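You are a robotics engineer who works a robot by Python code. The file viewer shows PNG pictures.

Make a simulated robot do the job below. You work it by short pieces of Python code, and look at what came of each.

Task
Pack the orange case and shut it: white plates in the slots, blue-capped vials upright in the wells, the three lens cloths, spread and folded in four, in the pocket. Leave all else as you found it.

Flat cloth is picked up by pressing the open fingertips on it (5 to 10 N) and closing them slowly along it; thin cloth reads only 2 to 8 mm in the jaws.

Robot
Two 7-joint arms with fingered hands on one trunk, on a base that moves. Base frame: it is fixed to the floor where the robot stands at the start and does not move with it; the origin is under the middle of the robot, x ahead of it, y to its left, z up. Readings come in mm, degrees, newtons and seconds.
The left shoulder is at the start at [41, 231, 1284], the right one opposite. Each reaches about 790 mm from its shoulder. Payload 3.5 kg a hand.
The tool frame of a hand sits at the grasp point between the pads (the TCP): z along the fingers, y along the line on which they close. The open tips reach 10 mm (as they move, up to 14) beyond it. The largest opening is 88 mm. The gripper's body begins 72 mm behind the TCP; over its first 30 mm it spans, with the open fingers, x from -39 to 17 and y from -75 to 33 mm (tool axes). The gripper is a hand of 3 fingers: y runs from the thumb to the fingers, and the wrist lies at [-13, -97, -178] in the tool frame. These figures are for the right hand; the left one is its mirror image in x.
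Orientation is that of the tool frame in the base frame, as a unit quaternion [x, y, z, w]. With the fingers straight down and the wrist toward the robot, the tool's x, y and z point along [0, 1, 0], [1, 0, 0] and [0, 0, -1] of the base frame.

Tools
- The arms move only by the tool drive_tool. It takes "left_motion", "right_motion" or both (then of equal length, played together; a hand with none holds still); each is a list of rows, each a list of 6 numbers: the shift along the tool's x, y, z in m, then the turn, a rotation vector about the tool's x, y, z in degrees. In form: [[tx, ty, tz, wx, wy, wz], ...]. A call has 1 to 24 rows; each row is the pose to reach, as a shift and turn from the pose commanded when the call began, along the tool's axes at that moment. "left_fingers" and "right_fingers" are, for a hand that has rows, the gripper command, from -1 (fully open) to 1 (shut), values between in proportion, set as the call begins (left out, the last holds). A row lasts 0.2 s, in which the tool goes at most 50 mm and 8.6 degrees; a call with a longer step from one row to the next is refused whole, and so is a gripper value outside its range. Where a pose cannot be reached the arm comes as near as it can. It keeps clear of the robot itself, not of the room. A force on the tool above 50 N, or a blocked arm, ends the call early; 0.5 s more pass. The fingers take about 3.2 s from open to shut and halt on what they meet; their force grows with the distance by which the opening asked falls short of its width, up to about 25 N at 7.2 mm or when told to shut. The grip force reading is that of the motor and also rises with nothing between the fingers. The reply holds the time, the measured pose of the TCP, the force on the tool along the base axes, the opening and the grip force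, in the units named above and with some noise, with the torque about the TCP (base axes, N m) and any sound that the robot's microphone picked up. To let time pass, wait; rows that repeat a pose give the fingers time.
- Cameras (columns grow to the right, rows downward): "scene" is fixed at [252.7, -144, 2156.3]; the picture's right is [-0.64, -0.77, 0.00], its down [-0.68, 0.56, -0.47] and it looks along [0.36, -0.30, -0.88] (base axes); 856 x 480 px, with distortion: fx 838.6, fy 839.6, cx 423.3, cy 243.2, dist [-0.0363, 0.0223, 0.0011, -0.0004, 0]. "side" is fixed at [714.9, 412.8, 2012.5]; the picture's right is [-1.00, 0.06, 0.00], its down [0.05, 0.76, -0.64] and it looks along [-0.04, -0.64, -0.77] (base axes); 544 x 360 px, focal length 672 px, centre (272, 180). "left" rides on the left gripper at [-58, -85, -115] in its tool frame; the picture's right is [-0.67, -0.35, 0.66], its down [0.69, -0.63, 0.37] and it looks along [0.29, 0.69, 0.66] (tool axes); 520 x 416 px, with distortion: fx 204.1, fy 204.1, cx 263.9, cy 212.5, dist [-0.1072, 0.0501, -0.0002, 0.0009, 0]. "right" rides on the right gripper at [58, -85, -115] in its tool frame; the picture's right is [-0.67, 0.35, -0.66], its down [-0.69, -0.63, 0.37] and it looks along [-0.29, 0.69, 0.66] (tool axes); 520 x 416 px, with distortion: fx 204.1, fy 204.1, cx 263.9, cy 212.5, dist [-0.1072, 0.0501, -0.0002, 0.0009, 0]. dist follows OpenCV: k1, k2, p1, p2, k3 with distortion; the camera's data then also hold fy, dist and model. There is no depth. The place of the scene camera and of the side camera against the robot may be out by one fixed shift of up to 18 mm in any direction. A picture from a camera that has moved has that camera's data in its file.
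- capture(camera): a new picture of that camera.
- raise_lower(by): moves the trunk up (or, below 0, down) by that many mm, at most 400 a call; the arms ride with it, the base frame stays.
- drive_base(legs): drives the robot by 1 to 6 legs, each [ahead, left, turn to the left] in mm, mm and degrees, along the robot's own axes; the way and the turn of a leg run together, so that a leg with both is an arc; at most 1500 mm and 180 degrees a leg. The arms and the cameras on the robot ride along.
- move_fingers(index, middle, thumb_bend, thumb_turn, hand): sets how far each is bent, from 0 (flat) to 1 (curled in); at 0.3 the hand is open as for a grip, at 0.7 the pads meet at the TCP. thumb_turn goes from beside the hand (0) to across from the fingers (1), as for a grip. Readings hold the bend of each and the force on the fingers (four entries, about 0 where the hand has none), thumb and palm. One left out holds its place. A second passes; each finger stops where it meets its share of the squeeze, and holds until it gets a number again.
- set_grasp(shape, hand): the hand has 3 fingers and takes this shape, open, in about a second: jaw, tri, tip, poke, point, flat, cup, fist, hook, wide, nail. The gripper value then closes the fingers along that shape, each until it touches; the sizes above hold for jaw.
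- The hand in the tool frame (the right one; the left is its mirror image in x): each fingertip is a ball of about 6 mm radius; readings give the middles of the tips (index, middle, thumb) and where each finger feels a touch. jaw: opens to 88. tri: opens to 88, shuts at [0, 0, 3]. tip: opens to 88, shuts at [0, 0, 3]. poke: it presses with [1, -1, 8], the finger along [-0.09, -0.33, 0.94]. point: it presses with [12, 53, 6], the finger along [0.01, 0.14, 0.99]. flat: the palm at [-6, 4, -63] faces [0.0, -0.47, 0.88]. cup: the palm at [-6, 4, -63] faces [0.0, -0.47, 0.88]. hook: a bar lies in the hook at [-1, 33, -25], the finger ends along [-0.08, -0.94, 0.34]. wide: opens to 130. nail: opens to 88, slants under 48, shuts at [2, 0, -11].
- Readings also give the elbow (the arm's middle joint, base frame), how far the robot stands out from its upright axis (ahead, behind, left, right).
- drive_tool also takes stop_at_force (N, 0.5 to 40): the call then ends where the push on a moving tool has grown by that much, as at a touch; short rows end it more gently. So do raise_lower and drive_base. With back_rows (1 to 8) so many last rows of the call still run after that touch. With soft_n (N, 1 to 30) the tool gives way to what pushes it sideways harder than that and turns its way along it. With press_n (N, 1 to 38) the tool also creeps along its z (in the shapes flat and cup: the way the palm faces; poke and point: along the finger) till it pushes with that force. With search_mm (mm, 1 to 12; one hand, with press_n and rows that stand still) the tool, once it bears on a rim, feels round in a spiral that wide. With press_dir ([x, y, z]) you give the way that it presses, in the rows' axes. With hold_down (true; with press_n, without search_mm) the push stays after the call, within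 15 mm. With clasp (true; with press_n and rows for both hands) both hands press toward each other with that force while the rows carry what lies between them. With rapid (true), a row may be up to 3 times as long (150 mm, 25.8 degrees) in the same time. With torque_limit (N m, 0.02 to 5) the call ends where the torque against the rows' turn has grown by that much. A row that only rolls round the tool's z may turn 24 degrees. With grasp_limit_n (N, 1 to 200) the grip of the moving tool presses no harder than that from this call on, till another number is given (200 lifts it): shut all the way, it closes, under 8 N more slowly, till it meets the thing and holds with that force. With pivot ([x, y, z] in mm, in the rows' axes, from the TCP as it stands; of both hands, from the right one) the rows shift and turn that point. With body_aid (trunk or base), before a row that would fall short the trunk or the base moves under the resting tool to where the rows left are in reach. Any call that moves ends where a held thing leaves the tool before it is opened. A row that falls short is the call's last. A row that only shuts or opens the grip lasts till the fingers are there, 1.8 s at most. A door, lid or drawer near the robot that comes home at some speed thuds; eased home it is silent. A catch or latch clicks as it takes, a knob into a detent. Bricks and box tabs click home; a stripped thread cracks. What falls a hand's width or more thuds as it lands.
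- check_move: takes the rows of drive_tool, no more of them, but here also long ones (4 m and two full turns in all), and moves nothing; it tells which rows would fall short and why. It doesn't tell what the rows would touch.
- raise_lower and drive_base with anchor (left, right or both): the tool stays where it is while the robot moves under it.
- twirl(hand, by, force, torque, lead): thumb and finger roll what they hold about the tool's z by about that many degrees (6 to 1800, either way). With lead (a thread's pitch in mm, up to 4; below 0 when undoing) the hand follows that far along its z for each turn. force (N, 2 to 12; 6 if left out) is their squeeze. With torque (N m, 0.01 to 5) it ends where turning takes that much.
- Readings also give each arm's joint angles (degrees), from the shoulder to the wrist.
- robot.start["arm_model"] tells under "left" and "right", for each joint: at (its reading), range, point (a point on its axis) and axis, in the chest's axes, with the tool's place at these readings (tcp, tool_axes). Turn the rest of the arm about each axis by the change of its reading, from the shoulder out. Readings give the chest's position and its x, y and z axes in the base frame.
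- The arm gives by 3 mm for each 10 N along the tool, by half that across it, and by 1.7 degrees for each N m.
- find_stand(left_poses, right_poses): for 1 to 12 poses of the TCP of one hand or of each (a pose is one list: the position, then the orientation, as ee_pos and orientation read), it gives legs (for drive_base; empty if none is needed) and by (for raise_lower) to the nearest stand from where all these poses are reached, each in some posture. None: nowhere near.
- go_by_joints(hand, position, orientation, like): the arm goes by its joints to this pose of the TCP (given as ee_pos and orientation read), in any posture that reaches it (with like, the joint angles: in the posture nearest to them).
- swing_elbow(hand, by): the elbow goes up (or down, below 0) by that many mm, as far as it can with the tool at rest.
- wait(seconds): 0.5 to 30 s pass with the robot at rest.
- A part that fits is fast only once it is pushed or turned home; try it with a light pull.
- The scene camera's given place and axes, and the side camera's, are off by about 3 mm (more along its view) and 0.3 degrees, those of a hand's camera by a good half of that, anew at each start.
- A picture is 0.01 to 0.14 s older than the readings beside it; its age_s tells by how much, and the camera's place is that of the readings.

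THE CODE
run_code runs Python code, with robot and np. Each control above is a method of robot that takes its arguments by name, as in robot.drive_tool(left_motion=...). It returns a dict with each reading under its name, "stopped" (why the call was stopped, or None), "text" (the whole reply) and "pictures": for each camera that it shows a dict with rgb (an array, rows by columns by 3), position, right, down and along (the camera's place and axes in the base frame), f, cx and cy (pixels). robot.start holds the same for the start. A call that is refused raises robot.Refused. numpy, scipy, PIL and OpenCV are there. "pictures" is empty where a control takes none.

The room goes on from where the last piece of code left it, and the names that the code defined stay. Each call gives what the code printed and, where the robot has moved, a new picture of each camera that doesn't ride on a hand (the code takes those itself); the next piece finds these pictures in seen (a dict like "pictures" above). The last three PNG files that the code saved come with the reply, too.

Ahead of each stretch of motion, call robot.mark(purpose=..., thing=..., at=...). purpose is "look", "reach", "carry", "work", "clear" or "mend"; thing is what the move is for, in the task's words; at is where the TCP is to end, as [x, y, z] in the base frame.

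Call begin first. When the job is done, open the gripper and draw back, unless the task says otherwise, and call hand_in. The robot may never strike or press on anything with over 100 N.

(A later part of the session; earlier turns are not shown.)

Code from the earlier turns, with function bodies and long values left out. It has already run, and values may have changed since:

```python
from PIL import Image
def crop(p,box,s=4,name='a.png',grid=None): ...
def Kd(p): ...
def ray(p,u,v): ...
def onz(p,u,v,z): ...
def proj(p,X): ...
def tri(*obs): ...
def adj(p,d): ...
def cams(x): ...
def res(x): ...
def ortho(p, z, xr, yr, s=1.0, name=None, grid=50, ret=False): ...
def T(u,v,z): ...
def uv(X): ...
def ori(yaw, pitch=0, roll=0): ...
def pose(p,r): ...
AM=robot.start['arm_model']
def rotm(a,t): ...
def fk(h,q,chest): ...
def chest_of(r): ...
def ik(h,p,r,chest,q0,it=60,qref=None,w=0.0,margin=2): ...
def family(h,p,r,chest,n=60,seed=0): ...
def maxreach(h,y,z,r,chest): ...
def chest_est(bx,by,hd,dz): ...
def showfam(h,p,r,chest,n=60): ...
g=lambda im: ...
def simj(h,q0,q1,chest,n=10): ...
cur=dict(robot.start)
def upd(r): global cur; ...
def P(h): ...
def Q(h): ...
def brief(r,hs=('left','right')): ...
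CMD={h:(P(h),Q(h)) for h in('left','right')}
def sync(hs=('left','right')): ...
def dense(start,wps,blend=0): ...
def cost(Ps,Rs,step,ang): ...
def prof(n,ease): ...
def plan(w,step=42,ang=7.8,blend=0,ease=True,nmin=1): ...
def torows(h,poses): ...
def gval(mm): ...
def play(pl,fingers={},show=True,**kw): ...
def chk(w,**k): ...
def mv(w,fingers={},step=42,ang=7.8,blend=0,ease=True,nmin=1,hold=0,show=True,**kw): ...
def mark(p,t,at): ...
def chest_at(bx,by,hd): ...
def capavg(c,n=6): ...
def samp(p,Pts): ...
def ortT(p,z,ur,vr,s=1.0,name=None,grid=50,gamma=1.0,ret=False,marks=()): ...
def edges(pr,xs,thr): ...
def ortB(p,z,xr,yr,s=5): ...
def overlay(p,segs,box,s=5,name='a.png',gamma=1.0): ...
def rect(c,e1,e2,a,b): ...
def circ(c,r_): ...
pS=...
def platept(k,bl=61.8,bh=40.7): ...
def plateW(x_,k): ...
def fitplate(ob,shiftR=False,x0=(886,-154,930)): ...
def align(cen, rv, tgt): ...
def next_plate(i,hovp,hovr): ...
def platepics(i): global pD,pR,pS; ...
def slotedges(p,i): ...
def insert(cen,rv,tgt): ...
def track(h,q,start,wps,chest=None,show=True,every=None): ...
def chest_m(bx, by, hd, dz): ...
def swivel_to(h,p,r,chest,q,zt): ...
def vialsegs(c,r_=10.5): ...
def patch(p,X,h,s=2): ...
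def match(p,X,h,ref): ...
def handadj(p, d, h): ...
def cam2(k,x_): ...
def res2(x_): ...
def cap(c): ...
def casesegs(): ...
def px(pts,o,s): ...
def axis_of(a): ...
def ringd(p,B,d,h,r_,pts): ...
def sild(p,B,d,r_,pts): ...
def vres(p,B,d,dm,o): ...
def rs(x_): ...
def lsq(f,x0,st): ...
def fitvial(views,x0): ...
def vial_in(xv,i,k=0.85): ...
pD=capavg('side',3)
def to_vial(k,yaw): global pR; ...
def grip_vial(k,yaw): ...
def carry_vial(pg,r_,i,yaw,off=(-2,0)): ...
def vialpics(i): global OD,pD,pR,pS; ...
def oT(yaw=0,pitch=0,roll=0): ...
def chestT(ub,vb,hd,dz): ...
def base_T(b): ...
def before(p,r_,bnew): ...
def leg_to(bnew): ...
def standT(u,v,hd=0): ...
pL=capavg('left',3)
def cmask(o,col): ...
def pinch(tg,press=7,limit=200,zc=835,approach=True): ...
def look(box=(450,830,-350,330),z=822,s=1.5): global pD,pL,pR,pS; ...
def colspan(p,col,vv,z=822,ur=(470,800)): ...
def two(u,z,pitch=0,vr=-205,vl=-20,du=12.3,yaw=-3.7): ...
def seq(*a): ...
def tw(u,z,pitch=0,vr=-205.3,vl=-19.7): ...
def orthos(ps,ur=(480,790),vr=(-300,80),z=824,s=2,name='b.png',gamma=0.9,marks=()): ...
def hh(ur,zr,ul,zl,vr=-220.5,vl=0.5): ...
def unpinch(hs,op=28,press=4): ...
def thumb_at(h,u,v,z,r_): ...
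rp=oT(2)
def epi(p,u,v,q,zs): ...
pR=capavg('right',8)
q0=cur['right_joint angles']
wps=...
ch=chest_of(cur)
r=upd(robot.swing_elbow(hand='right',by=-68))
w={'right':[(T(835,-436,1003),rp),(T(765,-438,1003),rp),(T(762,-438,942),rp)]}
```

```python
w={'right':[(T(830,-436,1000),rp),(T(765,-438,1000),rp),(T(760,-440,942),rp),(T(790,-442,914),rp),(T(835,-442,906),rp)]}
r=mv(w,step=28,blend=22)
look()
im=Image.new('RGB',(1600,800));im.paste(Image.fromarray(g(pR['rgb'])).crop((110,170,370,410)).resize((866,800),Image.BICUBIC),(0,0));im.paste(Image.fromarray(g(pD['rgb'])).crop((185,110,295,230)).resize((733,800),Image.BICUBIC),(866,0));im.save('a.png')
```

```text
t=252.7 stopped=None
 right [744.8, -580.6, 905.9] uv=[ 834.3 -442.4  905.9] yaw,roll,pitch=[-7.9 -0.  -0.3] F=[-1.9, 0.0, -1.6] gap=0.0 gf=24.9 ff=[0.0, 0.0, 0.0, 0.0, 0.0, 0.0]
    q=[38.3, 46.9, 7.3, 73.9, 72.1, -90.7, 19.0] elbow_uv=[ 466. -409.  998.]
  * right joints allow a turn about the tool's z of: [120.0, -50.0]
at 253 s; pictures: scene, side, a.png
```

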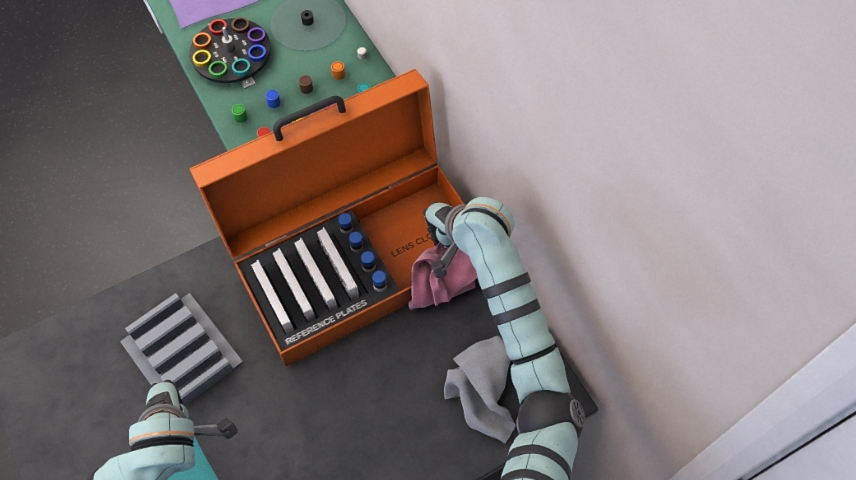

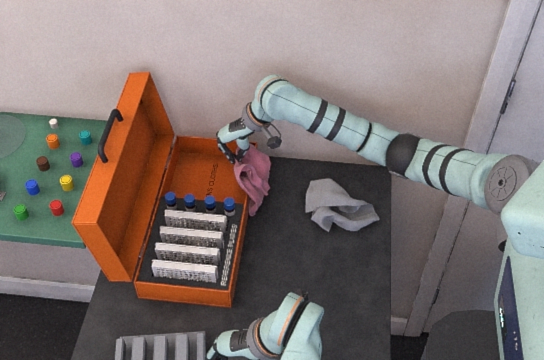

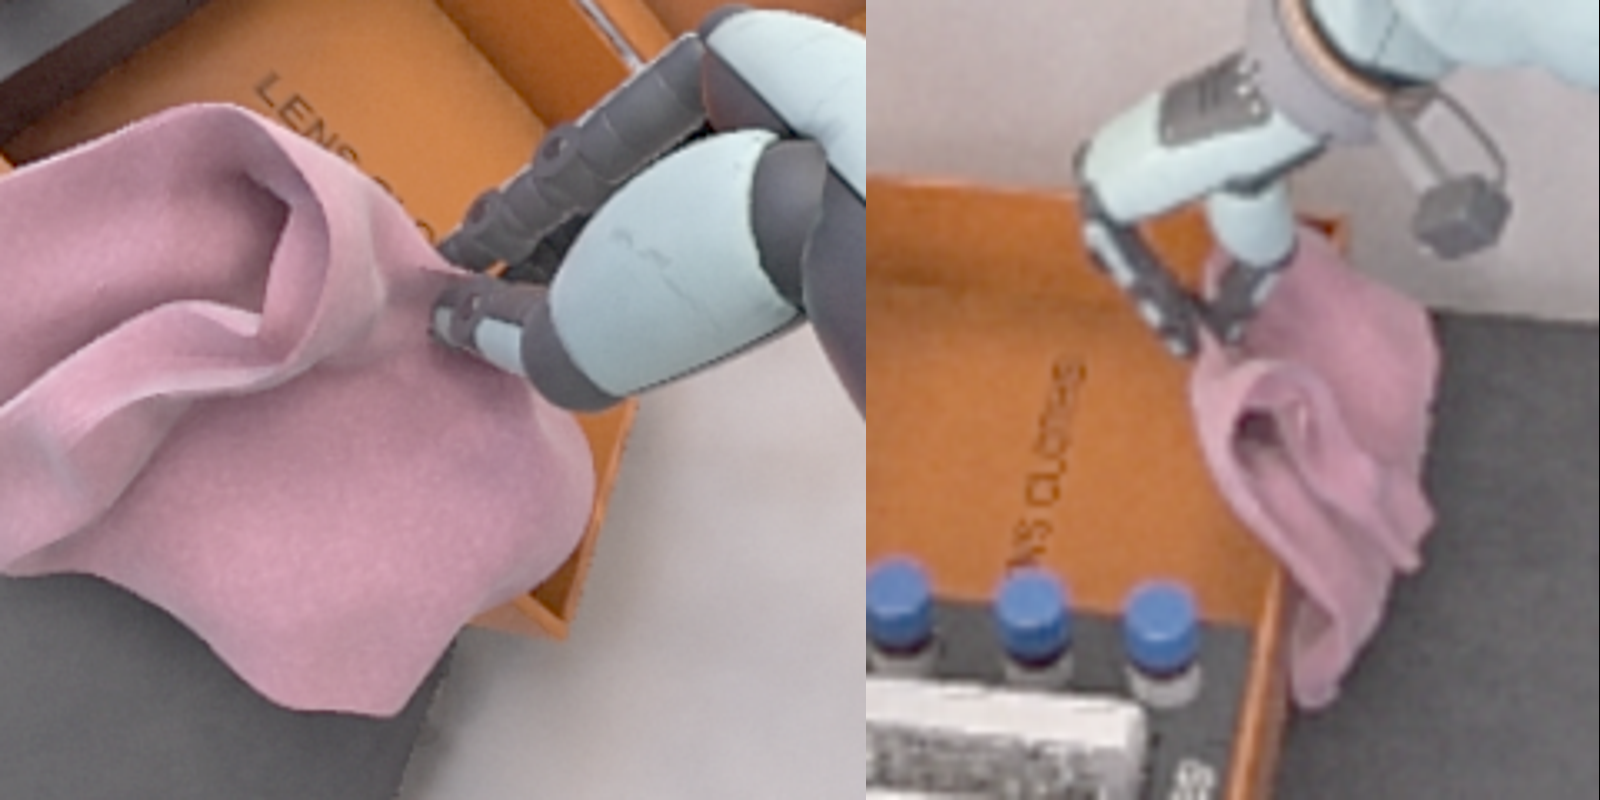

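```python
mark('carry','pink lens cloth',T(922,-441,850))
w={'right':[(T(895,-442,893),rp),(T(921,-441,870),rp),(T(922,-441,852),rp)]}
print(chk(w,blend=12))
r=mv(w,step=20,blend=12)
look()
im=Image.new('RGB',(1600,800));im.paste(Image.fromarray(g(pR['rgb'])).crop((40,130,360,416)).resize((895,800),Image.BICUBIC),(0,0));im.paste(Image.fromarray(g(pD['rgb'])).crop((165,110,271,230)).resize((705,800),Image.BICUBIC),(895,0));im.save('a.png')
orthos([pR,pS],(780,1000),(-540,-320),835,3)
```

```text
every row is in reach
t=255.3 stopped=None
 right [831.8, -594.6, 851.9] uv=[ 922.4 -441.1  851.9] yaw,roll,pitch=[-7.9 -0.  -0.2] F=[-1.2, 0.9, 2.2] gap=0.0 gf=25.2 ff=[0.0, 0.1, 0.0, 0.0, 0.1, 0.0]
    q=[63.2, 39.9, 0.3, 24.9, 61.6, -64.3, -9.5] elbow_uv=[ 559. -347. 1066.]
  * right joints allow a turn about the tool's z of: [60.0, 0.0]
at 255 s; pictures: scene, side, a.png, b.png
```

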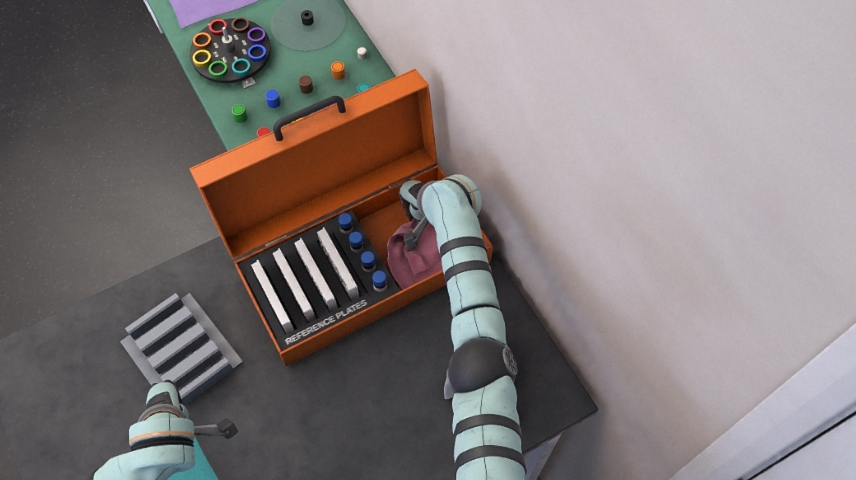

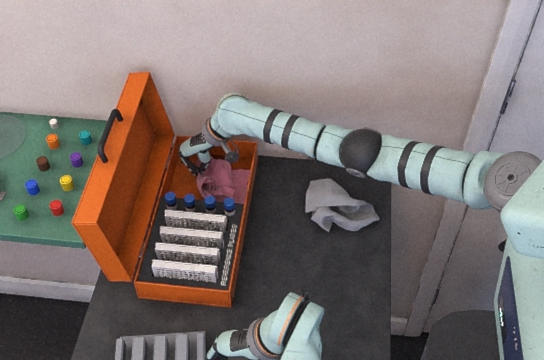

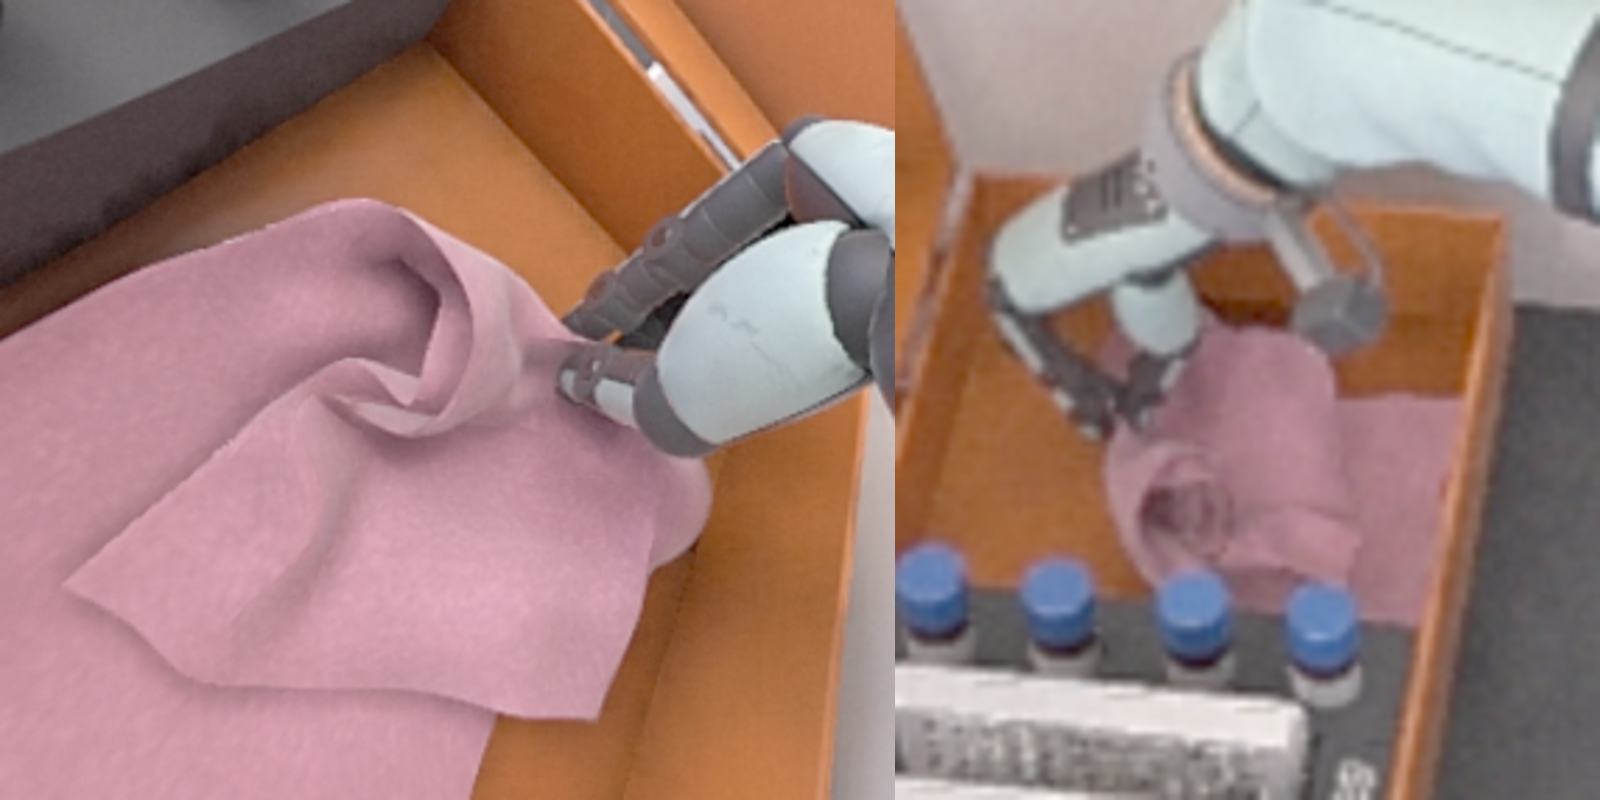

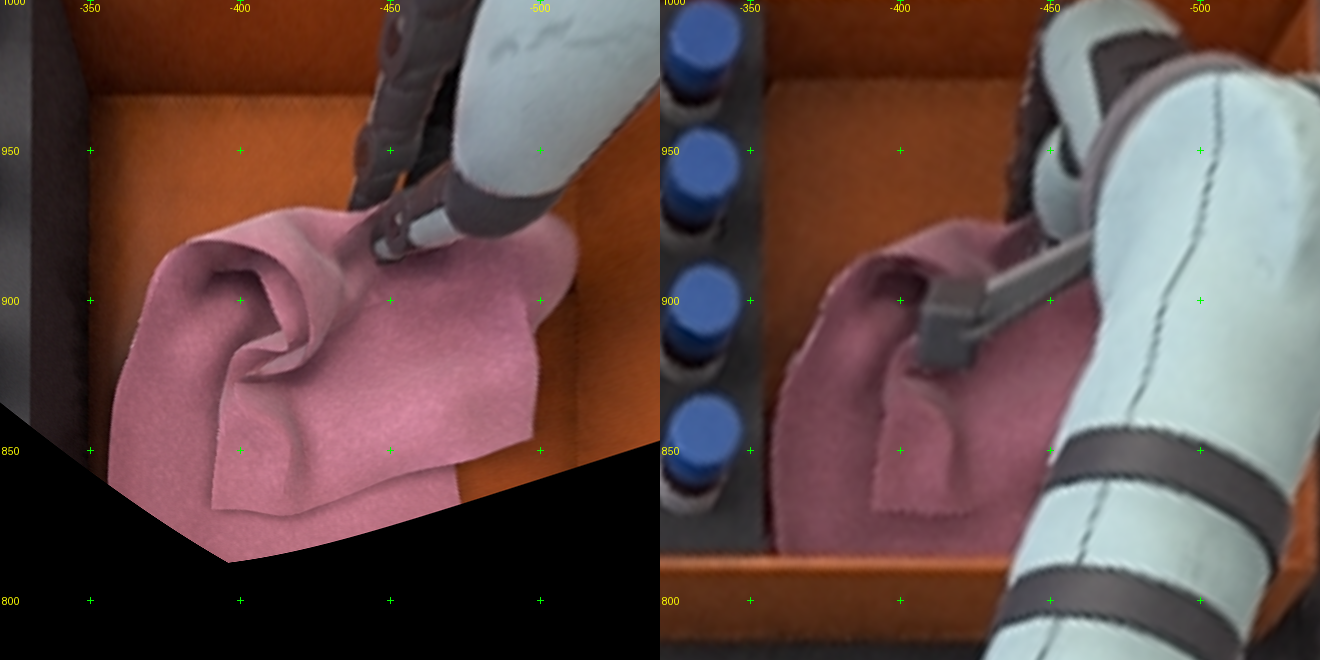

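```python
wps=[(T(885,-440,930),rp),(T(850,-430,1005),rp),(T(760,-300,1005),oT(35)),(T(700,-150,990),oT(75)),(T(690,-105,950),oT(86)),(T(690,-140,915),oT(86)),(T(690,-250,848),oT(86))]
track('right',cur['right_joint angles'],CMD['right'],wps)
print(chk({'right':wps},blend=30))
print(uv(pL['position']))
```

```text
[ 885. -440.  930.] q [ 52.  45.   4.  57.  68. -87.  12.] err 0.1 el [ 520. -386. 1035.] wr [ 789. -456. 1108.]
[ 850. -430. 1005.] q [  50.   50.    7.   73.   78. -105.   27.] err 0.1 el [ 505. -407. 1044.] wr [ 754. -446. 1183.]
[ 760. -300. 1005.] q [  38.   50.    6.  102.  105. -117.   27.] err 0.2 el [ 466. -418. 1008.] wr [ 688. -366. 1183.]
[ 700. -150.  990.] q [  44.   41.   -8.  110.  122. -122.   16.] err 0.2 el [ 499. -375.  993.] wr [ 687. -247. 1168.]
[ 690. -105.  950.] q [  43.   33.  -13.  108.  119. -123.    8.] err 0.2 el [ 502. -340.  966.] wr [ 696. -202. 1128.]
[ 690. -140.  915.] q [  37.   33.   -8.  106.  118. -124.    0.] err 0.2 el [ 474. -349.  948.] wr [ 696. -238. 1093.]
[ 690. -250.  848.] q [  27.   35.    3.   95.  119. -127.  -20.] err 0.2 el [ 426. -372.  931.] wr [ 696. -348. 1026.]
min elbow v -418.0
every row is in reach
[ 665.4   -9.9 1061.2]
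at 255 s; pictures: scene, side
```

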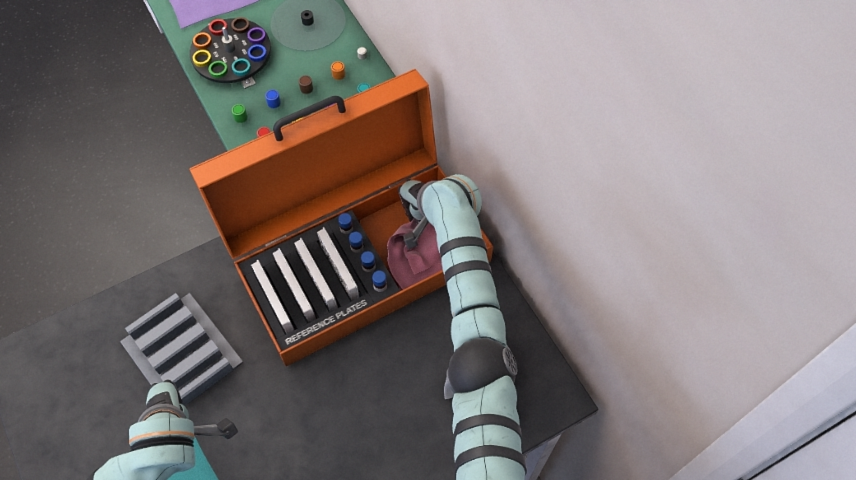

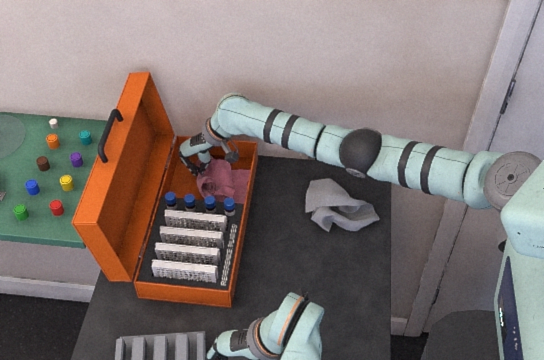

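```python
mark('mend','pink lens cloth',T(690,-250,846))
r86=oT(86)
wps=[(T(885,-440,930),rp),(T(845,-438,1015),rp),(T(760,-400,1015),oT(12)),(T(715,-280,1005),oT(45)),(T(692,-150,990),oT(78)),(T(688,-105,958),r86)]
track('right',cur['right_joint angles'],CMD['right'],wps)
r=mv({'right':wps},blend=35,step=40)
r=mv({'right':[(T(688,-135,918),r86),(T(688,-250,850),r86)]},blend=20,step=28)
look()
orthos([pL,pR,pS,pD],(580,800),(-320,-60),828,3)
```

```text
[ 885. -440.  930.] q [ 52.  45.   4.  57.  68. -87.  12.] err 0.1 el [ 520. -386. 1035.] wr [ 789. -456. 1108.]
[ 845. -438. 1015.] q [  50.   51.    8.   73.   80. -106.   28.] err 0.1 el [ 503. -412. 1050.] wr [ 749. -454. 1193.]
[ 760. -400. 1015.] q [  34.   55.   14.   98.   96. -115.   35.] err 0.0 el [ 440. -443. 1019.] wr [ 668. -432. 1193.]
[ 715. -280. 1005.] q [  33.   51.    8.  110.  114. -118.   25.] err 0.1 el [ 444. -430. 1003.] wr [ 655. -357. 1183.]
[ 692. -150.  990.] q [  44.   42.   -8.  111.  124. -123.   15.] err 0.2 el [ 497. -377.  993.] wr [ 684. -247. 1168.]
[ 688. -105.  958.] q [  44.   34.  -12.  109.  120. -124.   10.] err 0.2 el [ 505. -342.  970.] wr [ 694. -202. 1136.]
min elbow v -442.6
t=259.6 stopped=None
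 right [658.5, -221.1, 959.1] uv=[ 686.9 -103.4  959.1] yaw,roll,pitch=[75.9 -0.2 -0.3] F=[-0.8, 0.0, 1.4] gap=0.0 gf=24.7 ff=[0.0, 0.0, 0.1, 0.1, 0.1, 0.0]
    q=[44.3, 33.9, -12.7, 109.6, 120.3, -124.2, 11.1] elbow_uv=[ 504. -341.  972.]
  * right joints allow a turn about the tool's z of: [110.0, -70.0]
t=262.3 stopped=None
 right [635.6, -365.1, 849.9] uv=[ 689.3 -249.2  849.9] yaw,roll,pitch=[75.7 -0.  -0.1] F=[-1.0, 1.4, 0.1] gap=0.0 gf=25.3 ff=[0.0, 0.0, 0.0, 0.0, 0.0, 0.0]
    q=[26.5, 35.4, 3.2, 96.6, 118.9, -127.6, -18.9] elbow_uv=[ 423. -373.  931.]
  * right joints allow a turn about the tool's z of: [150.0, -210.0]
at 262 s; pictures: scene, side, a.png, b.png
```

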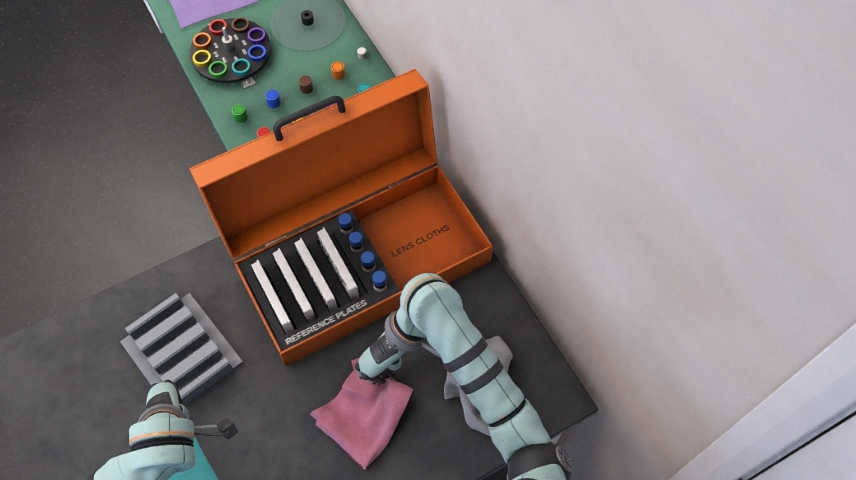

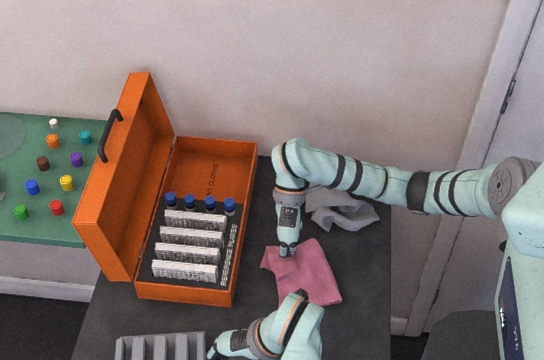

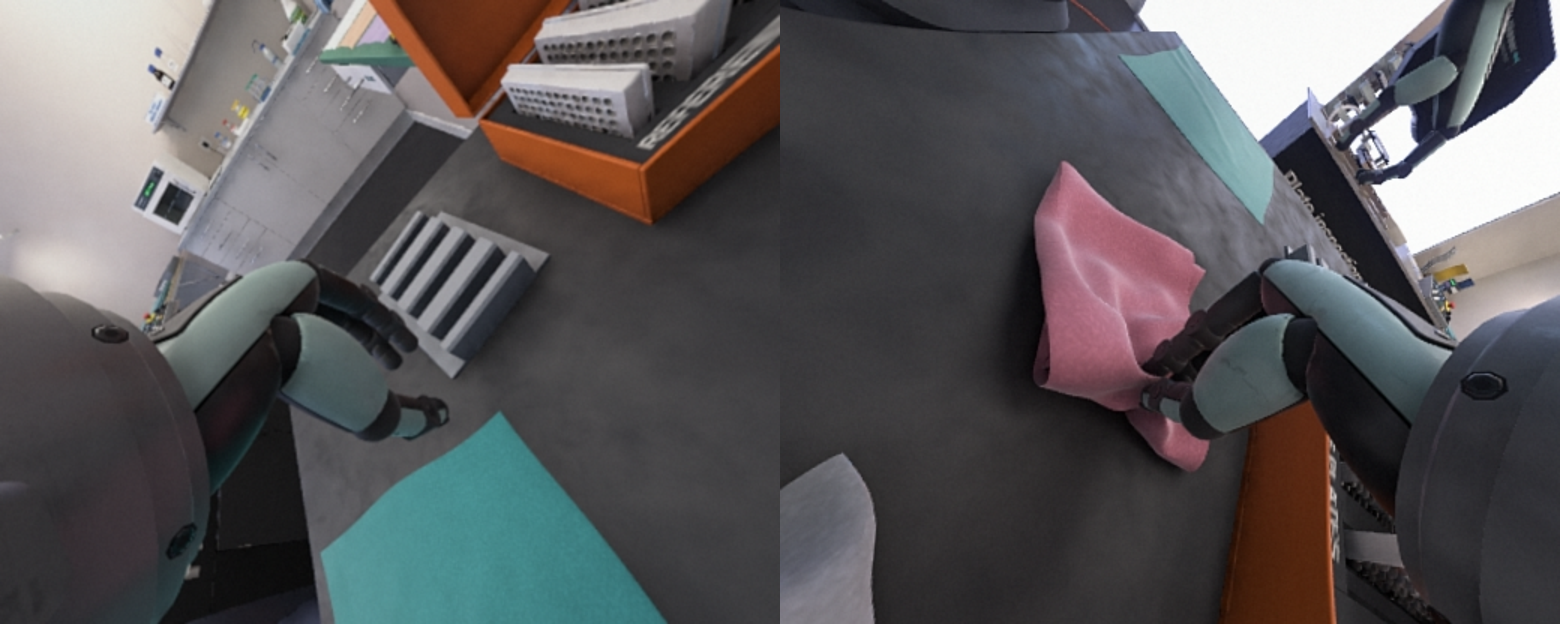

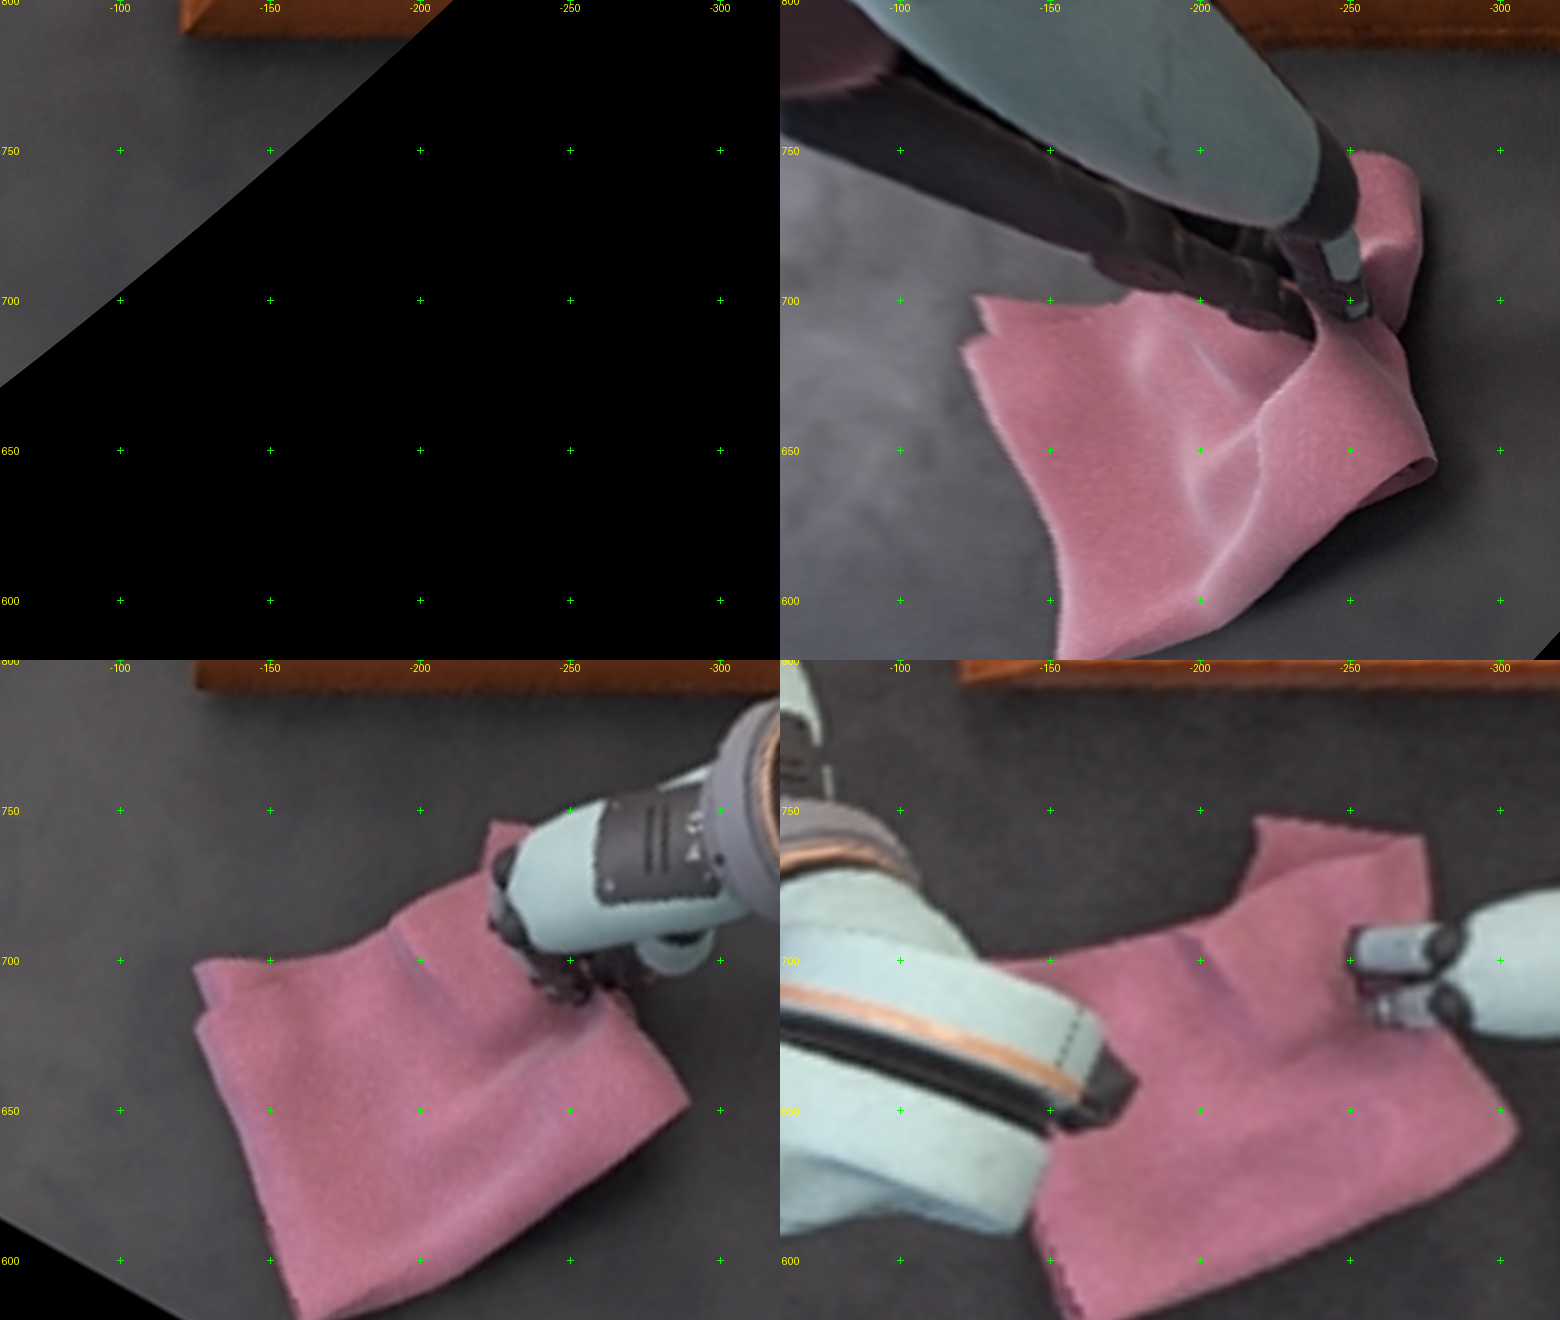

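```python
mark('mend','pink lens cloth',T(688,-252,836))
r=mv({'right':[(T(688,-253,837),r86)]},step=12,show=False)
r=unpinch(['right'],27,4)
r105=oT(105)
mark('mend','pink lens cloth',T(654,-160,836))
w={'right':[(T(686,-248,872),r86),(T(656,-165,872),r105),(T(654,-160,852),r105)]}
print(chk(w,blend=12))
r=mv(w,blend=14,step=30)
look()
orthos([pR,pS,pD],(560,780),(-320,-60),826,3,marks=[(654,-160)])
```

```text
t=266.2 stopped=None
 right [634.6, -368.1, 832.5] uv=[ 688.9 -252.3  832.5] yaw,roll,pitch=[75.7  0.  -0. ] F=[-1.1, 0.9, 3.4] gap=28.0 gf=0.0 ff=[0.0, 0.1, 0.1, 0.1, 0.1, 0.0]
    q=[25.5, 33.8, 3.9, 94.7, 116.3, -126.8, -22.4] elbow_uv=[ 419. -367.  924.]
  * left_mean force: [3.71, -0.72, -1.11]
  * right_mean force: [-0.69, 0.54, 1.83]
  * right joints allow a turn about the tool's z of: [140.0, -200.0]
every row is in reach
t=267.9 stopped=None
 right [615.2, -271.0, 850.2] uv=[ 652.9 -160.1  850.2] yaw,roll,pitch=[95.3 -0.1  0.1] F=[0.0, 1.8, 0.1] gap=26.8 gf=0.1 ff=[0.1, 0.1, 0.0, 0.0, 0.0, 0.0]
    q=[29.8, 32.9, -10.1, 103.5, 124.4, -130.4, -18.4] elbow_uv=[ 440. -353.  927.]
  * right joints allow a turn about the tool's z of: [140.0, -210.0]
at 268 s; pictures: scene, side, a.png, b.png
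```

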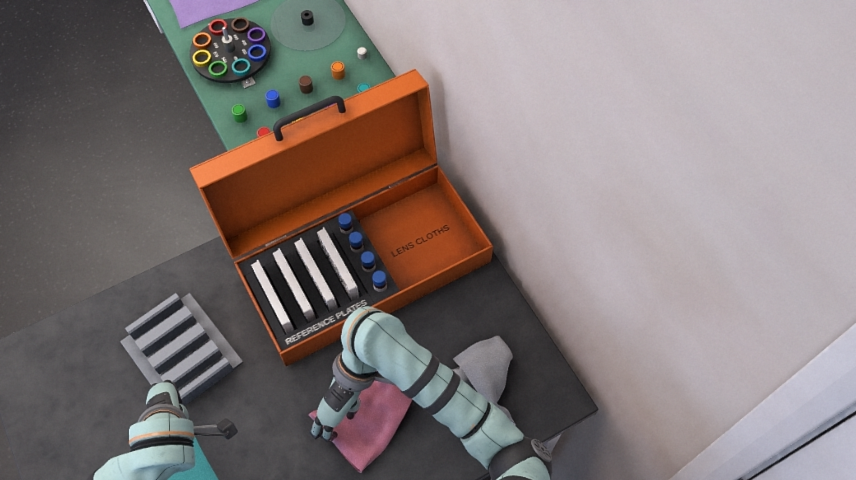

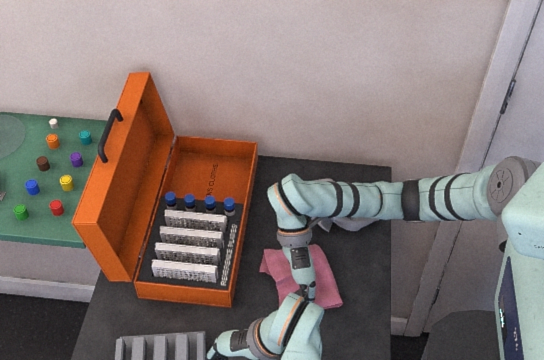

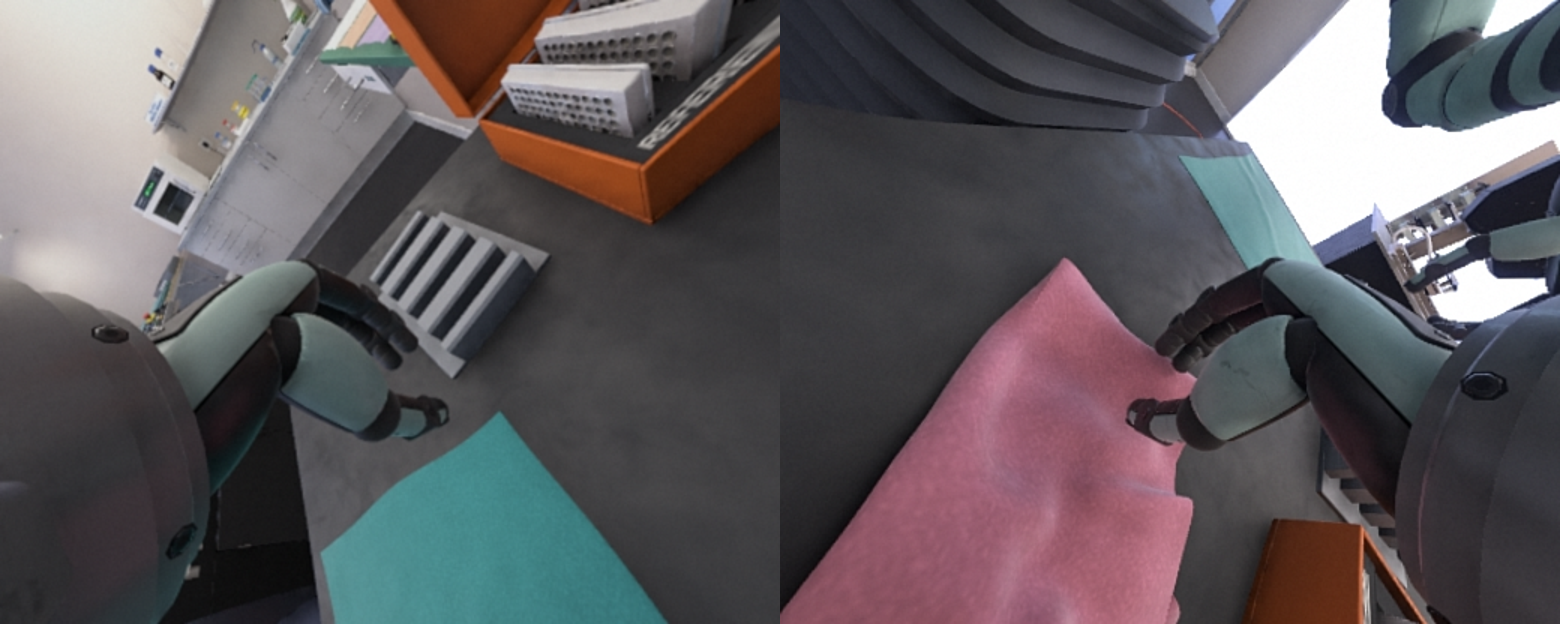

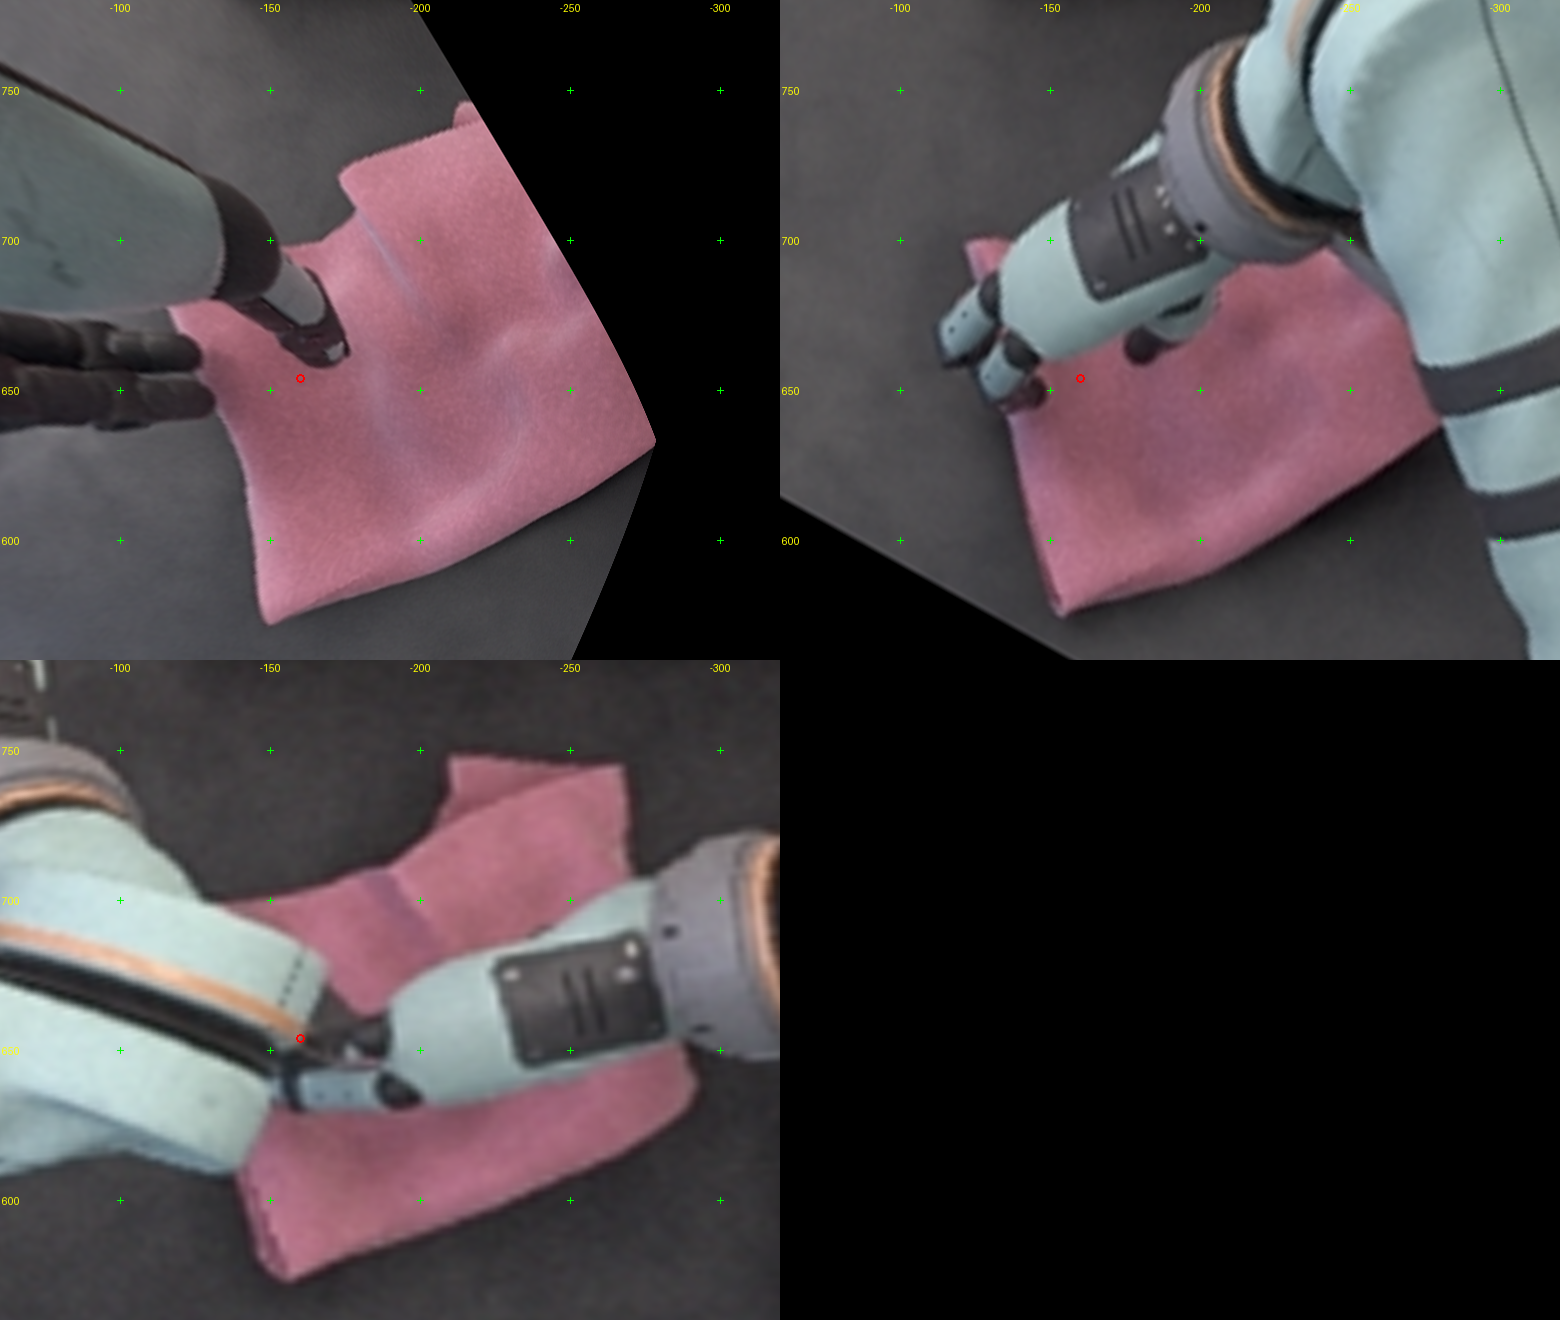

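```python
r=mv({'right':[(T(649,-157,836),r105)]},step=14,show=False)
r=pinch({'right':CMD['right']},press=6,approach=False)
r90=oT(90)
mark('mend','pink lens cloth',T(680,-140,1070))
wps=[(T(652,-165,880),r105),(T(672,-190,980),oT(98)),(T(680,-140,1072),r90)]
track('right',cur['right_joint angles'],CMD['right'],wps)
print(chk({'right':wps},blend=30))
r=mv({'right':wps},blend=30,step=35)
look()
im=Image.new('RGB',(1500,800));im.paste(Image.fromarray(g(pS['rgb'])).crop((250,300,430,480)).resize((800,800),Image.BICUBIC),(0,0));im.paste(Image.fromarray(g(pD['rgb'])).crop((220,160,380,345)).resize((692,800),Image.BICUBIC),(800,0));im.save('b.png')
```

```text
t=269.8 stopped=None
 right [611.2, -266.9, 831.1] uv=[ 648.3 -156.7  831.1] yaw,roll,pitch=[95.2 -0.2  0.3] F=[-2.7, 1.3, 5.5] gap=28.0 gf=0.0 ff=[0.0, 0.0, 0.0, 0.0, 0.0, 0.0]
    q=[27.6, 30.6, -9.8, 102.7, 120.8, -129.6, -21.4] elbow_uv=[ 430. -344.  916.]
  * left_mean force: [3.09, -0.68, -1.38]
  * right_mean force: [-1.87, 1.31, 3.31]
  * right joints allow a turn about the tool's z of: [130.0, -200.0]
{'right': [[4.3, 18.7, 3.5], [-9.3, 18.3, 2.6], [-0.7, -20.1, 2.3]]}
t=273.4 stopped=None
 right [611.7, -267.1, 831.2] uv=[ 648.8 -156.8  831.2] yaw,roll,pitch=[95.2 -0.1  0.1] F=[-0.4, -0.4, 6.3] gap=0.0 gf=25.0 ff=[0.1, 0.0, 0.0, 0.0, 0.0, 0.0]
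    q=[27.7, 30.7, -10.0, 102.7, 120.7, -129.6, -21.3] elbow_uv=[ 430. -346.  917.]
  * left_mean force: [3.66, -1.33, -2.34]
  * right_mean force: [-0.49, -0.36, 5.74]
  * right joints allow a turn about the tool's z of: [130.0, -200.0]
{'right': [[5.6, 1.7, 2.6], [-9.4, 0.9, 2.9], [0.3, -4.7, 3.1]]}
[ 652. -165.  880.] q [  32.   37.  -11.  105.  129. -130.  -15.] err 0.2 el [ 450. -368.  945.] wr [ 689. -255. 1058.]
[ 672. -190.  980.] q [  42.   49.   -9.  105.  141. -127.   -4.] err 0.2 el [ 482. -406. 1012.] wr [ 698. -284. 1158.]
[ 680. -140. 1072.] q [  58.   51.  -15.  107.  142. -122.   13.] err 0.0 el [ 529. -393. 1073.] wr [ 693. -237. 1250.]
min elbow v -405.8
every row is in reach
t=276.2 stopped=None
 right [645.0, -256.2, 1069.5] uv=[ 679.7 -140.3 1069.5] yaw,roll,pitch=[80.2  0.2 -0.2] F=[-0.8, -0.7, -1.2] gap=0.0 gf=24.9 ff=[0.0, 0.0, 0.0, 0.1, 0.0, 0.0]
    q=[58.6, 51.3, -15.1, 107.5, 142.7, -122.1, 13.3] elbow_uv=[ 529. -395. 1073.]
  * right joints allow a turn about the tool's z of: [180.0, -30.0]
at 277 s; pictures: scene, side, a.png, b.png
```

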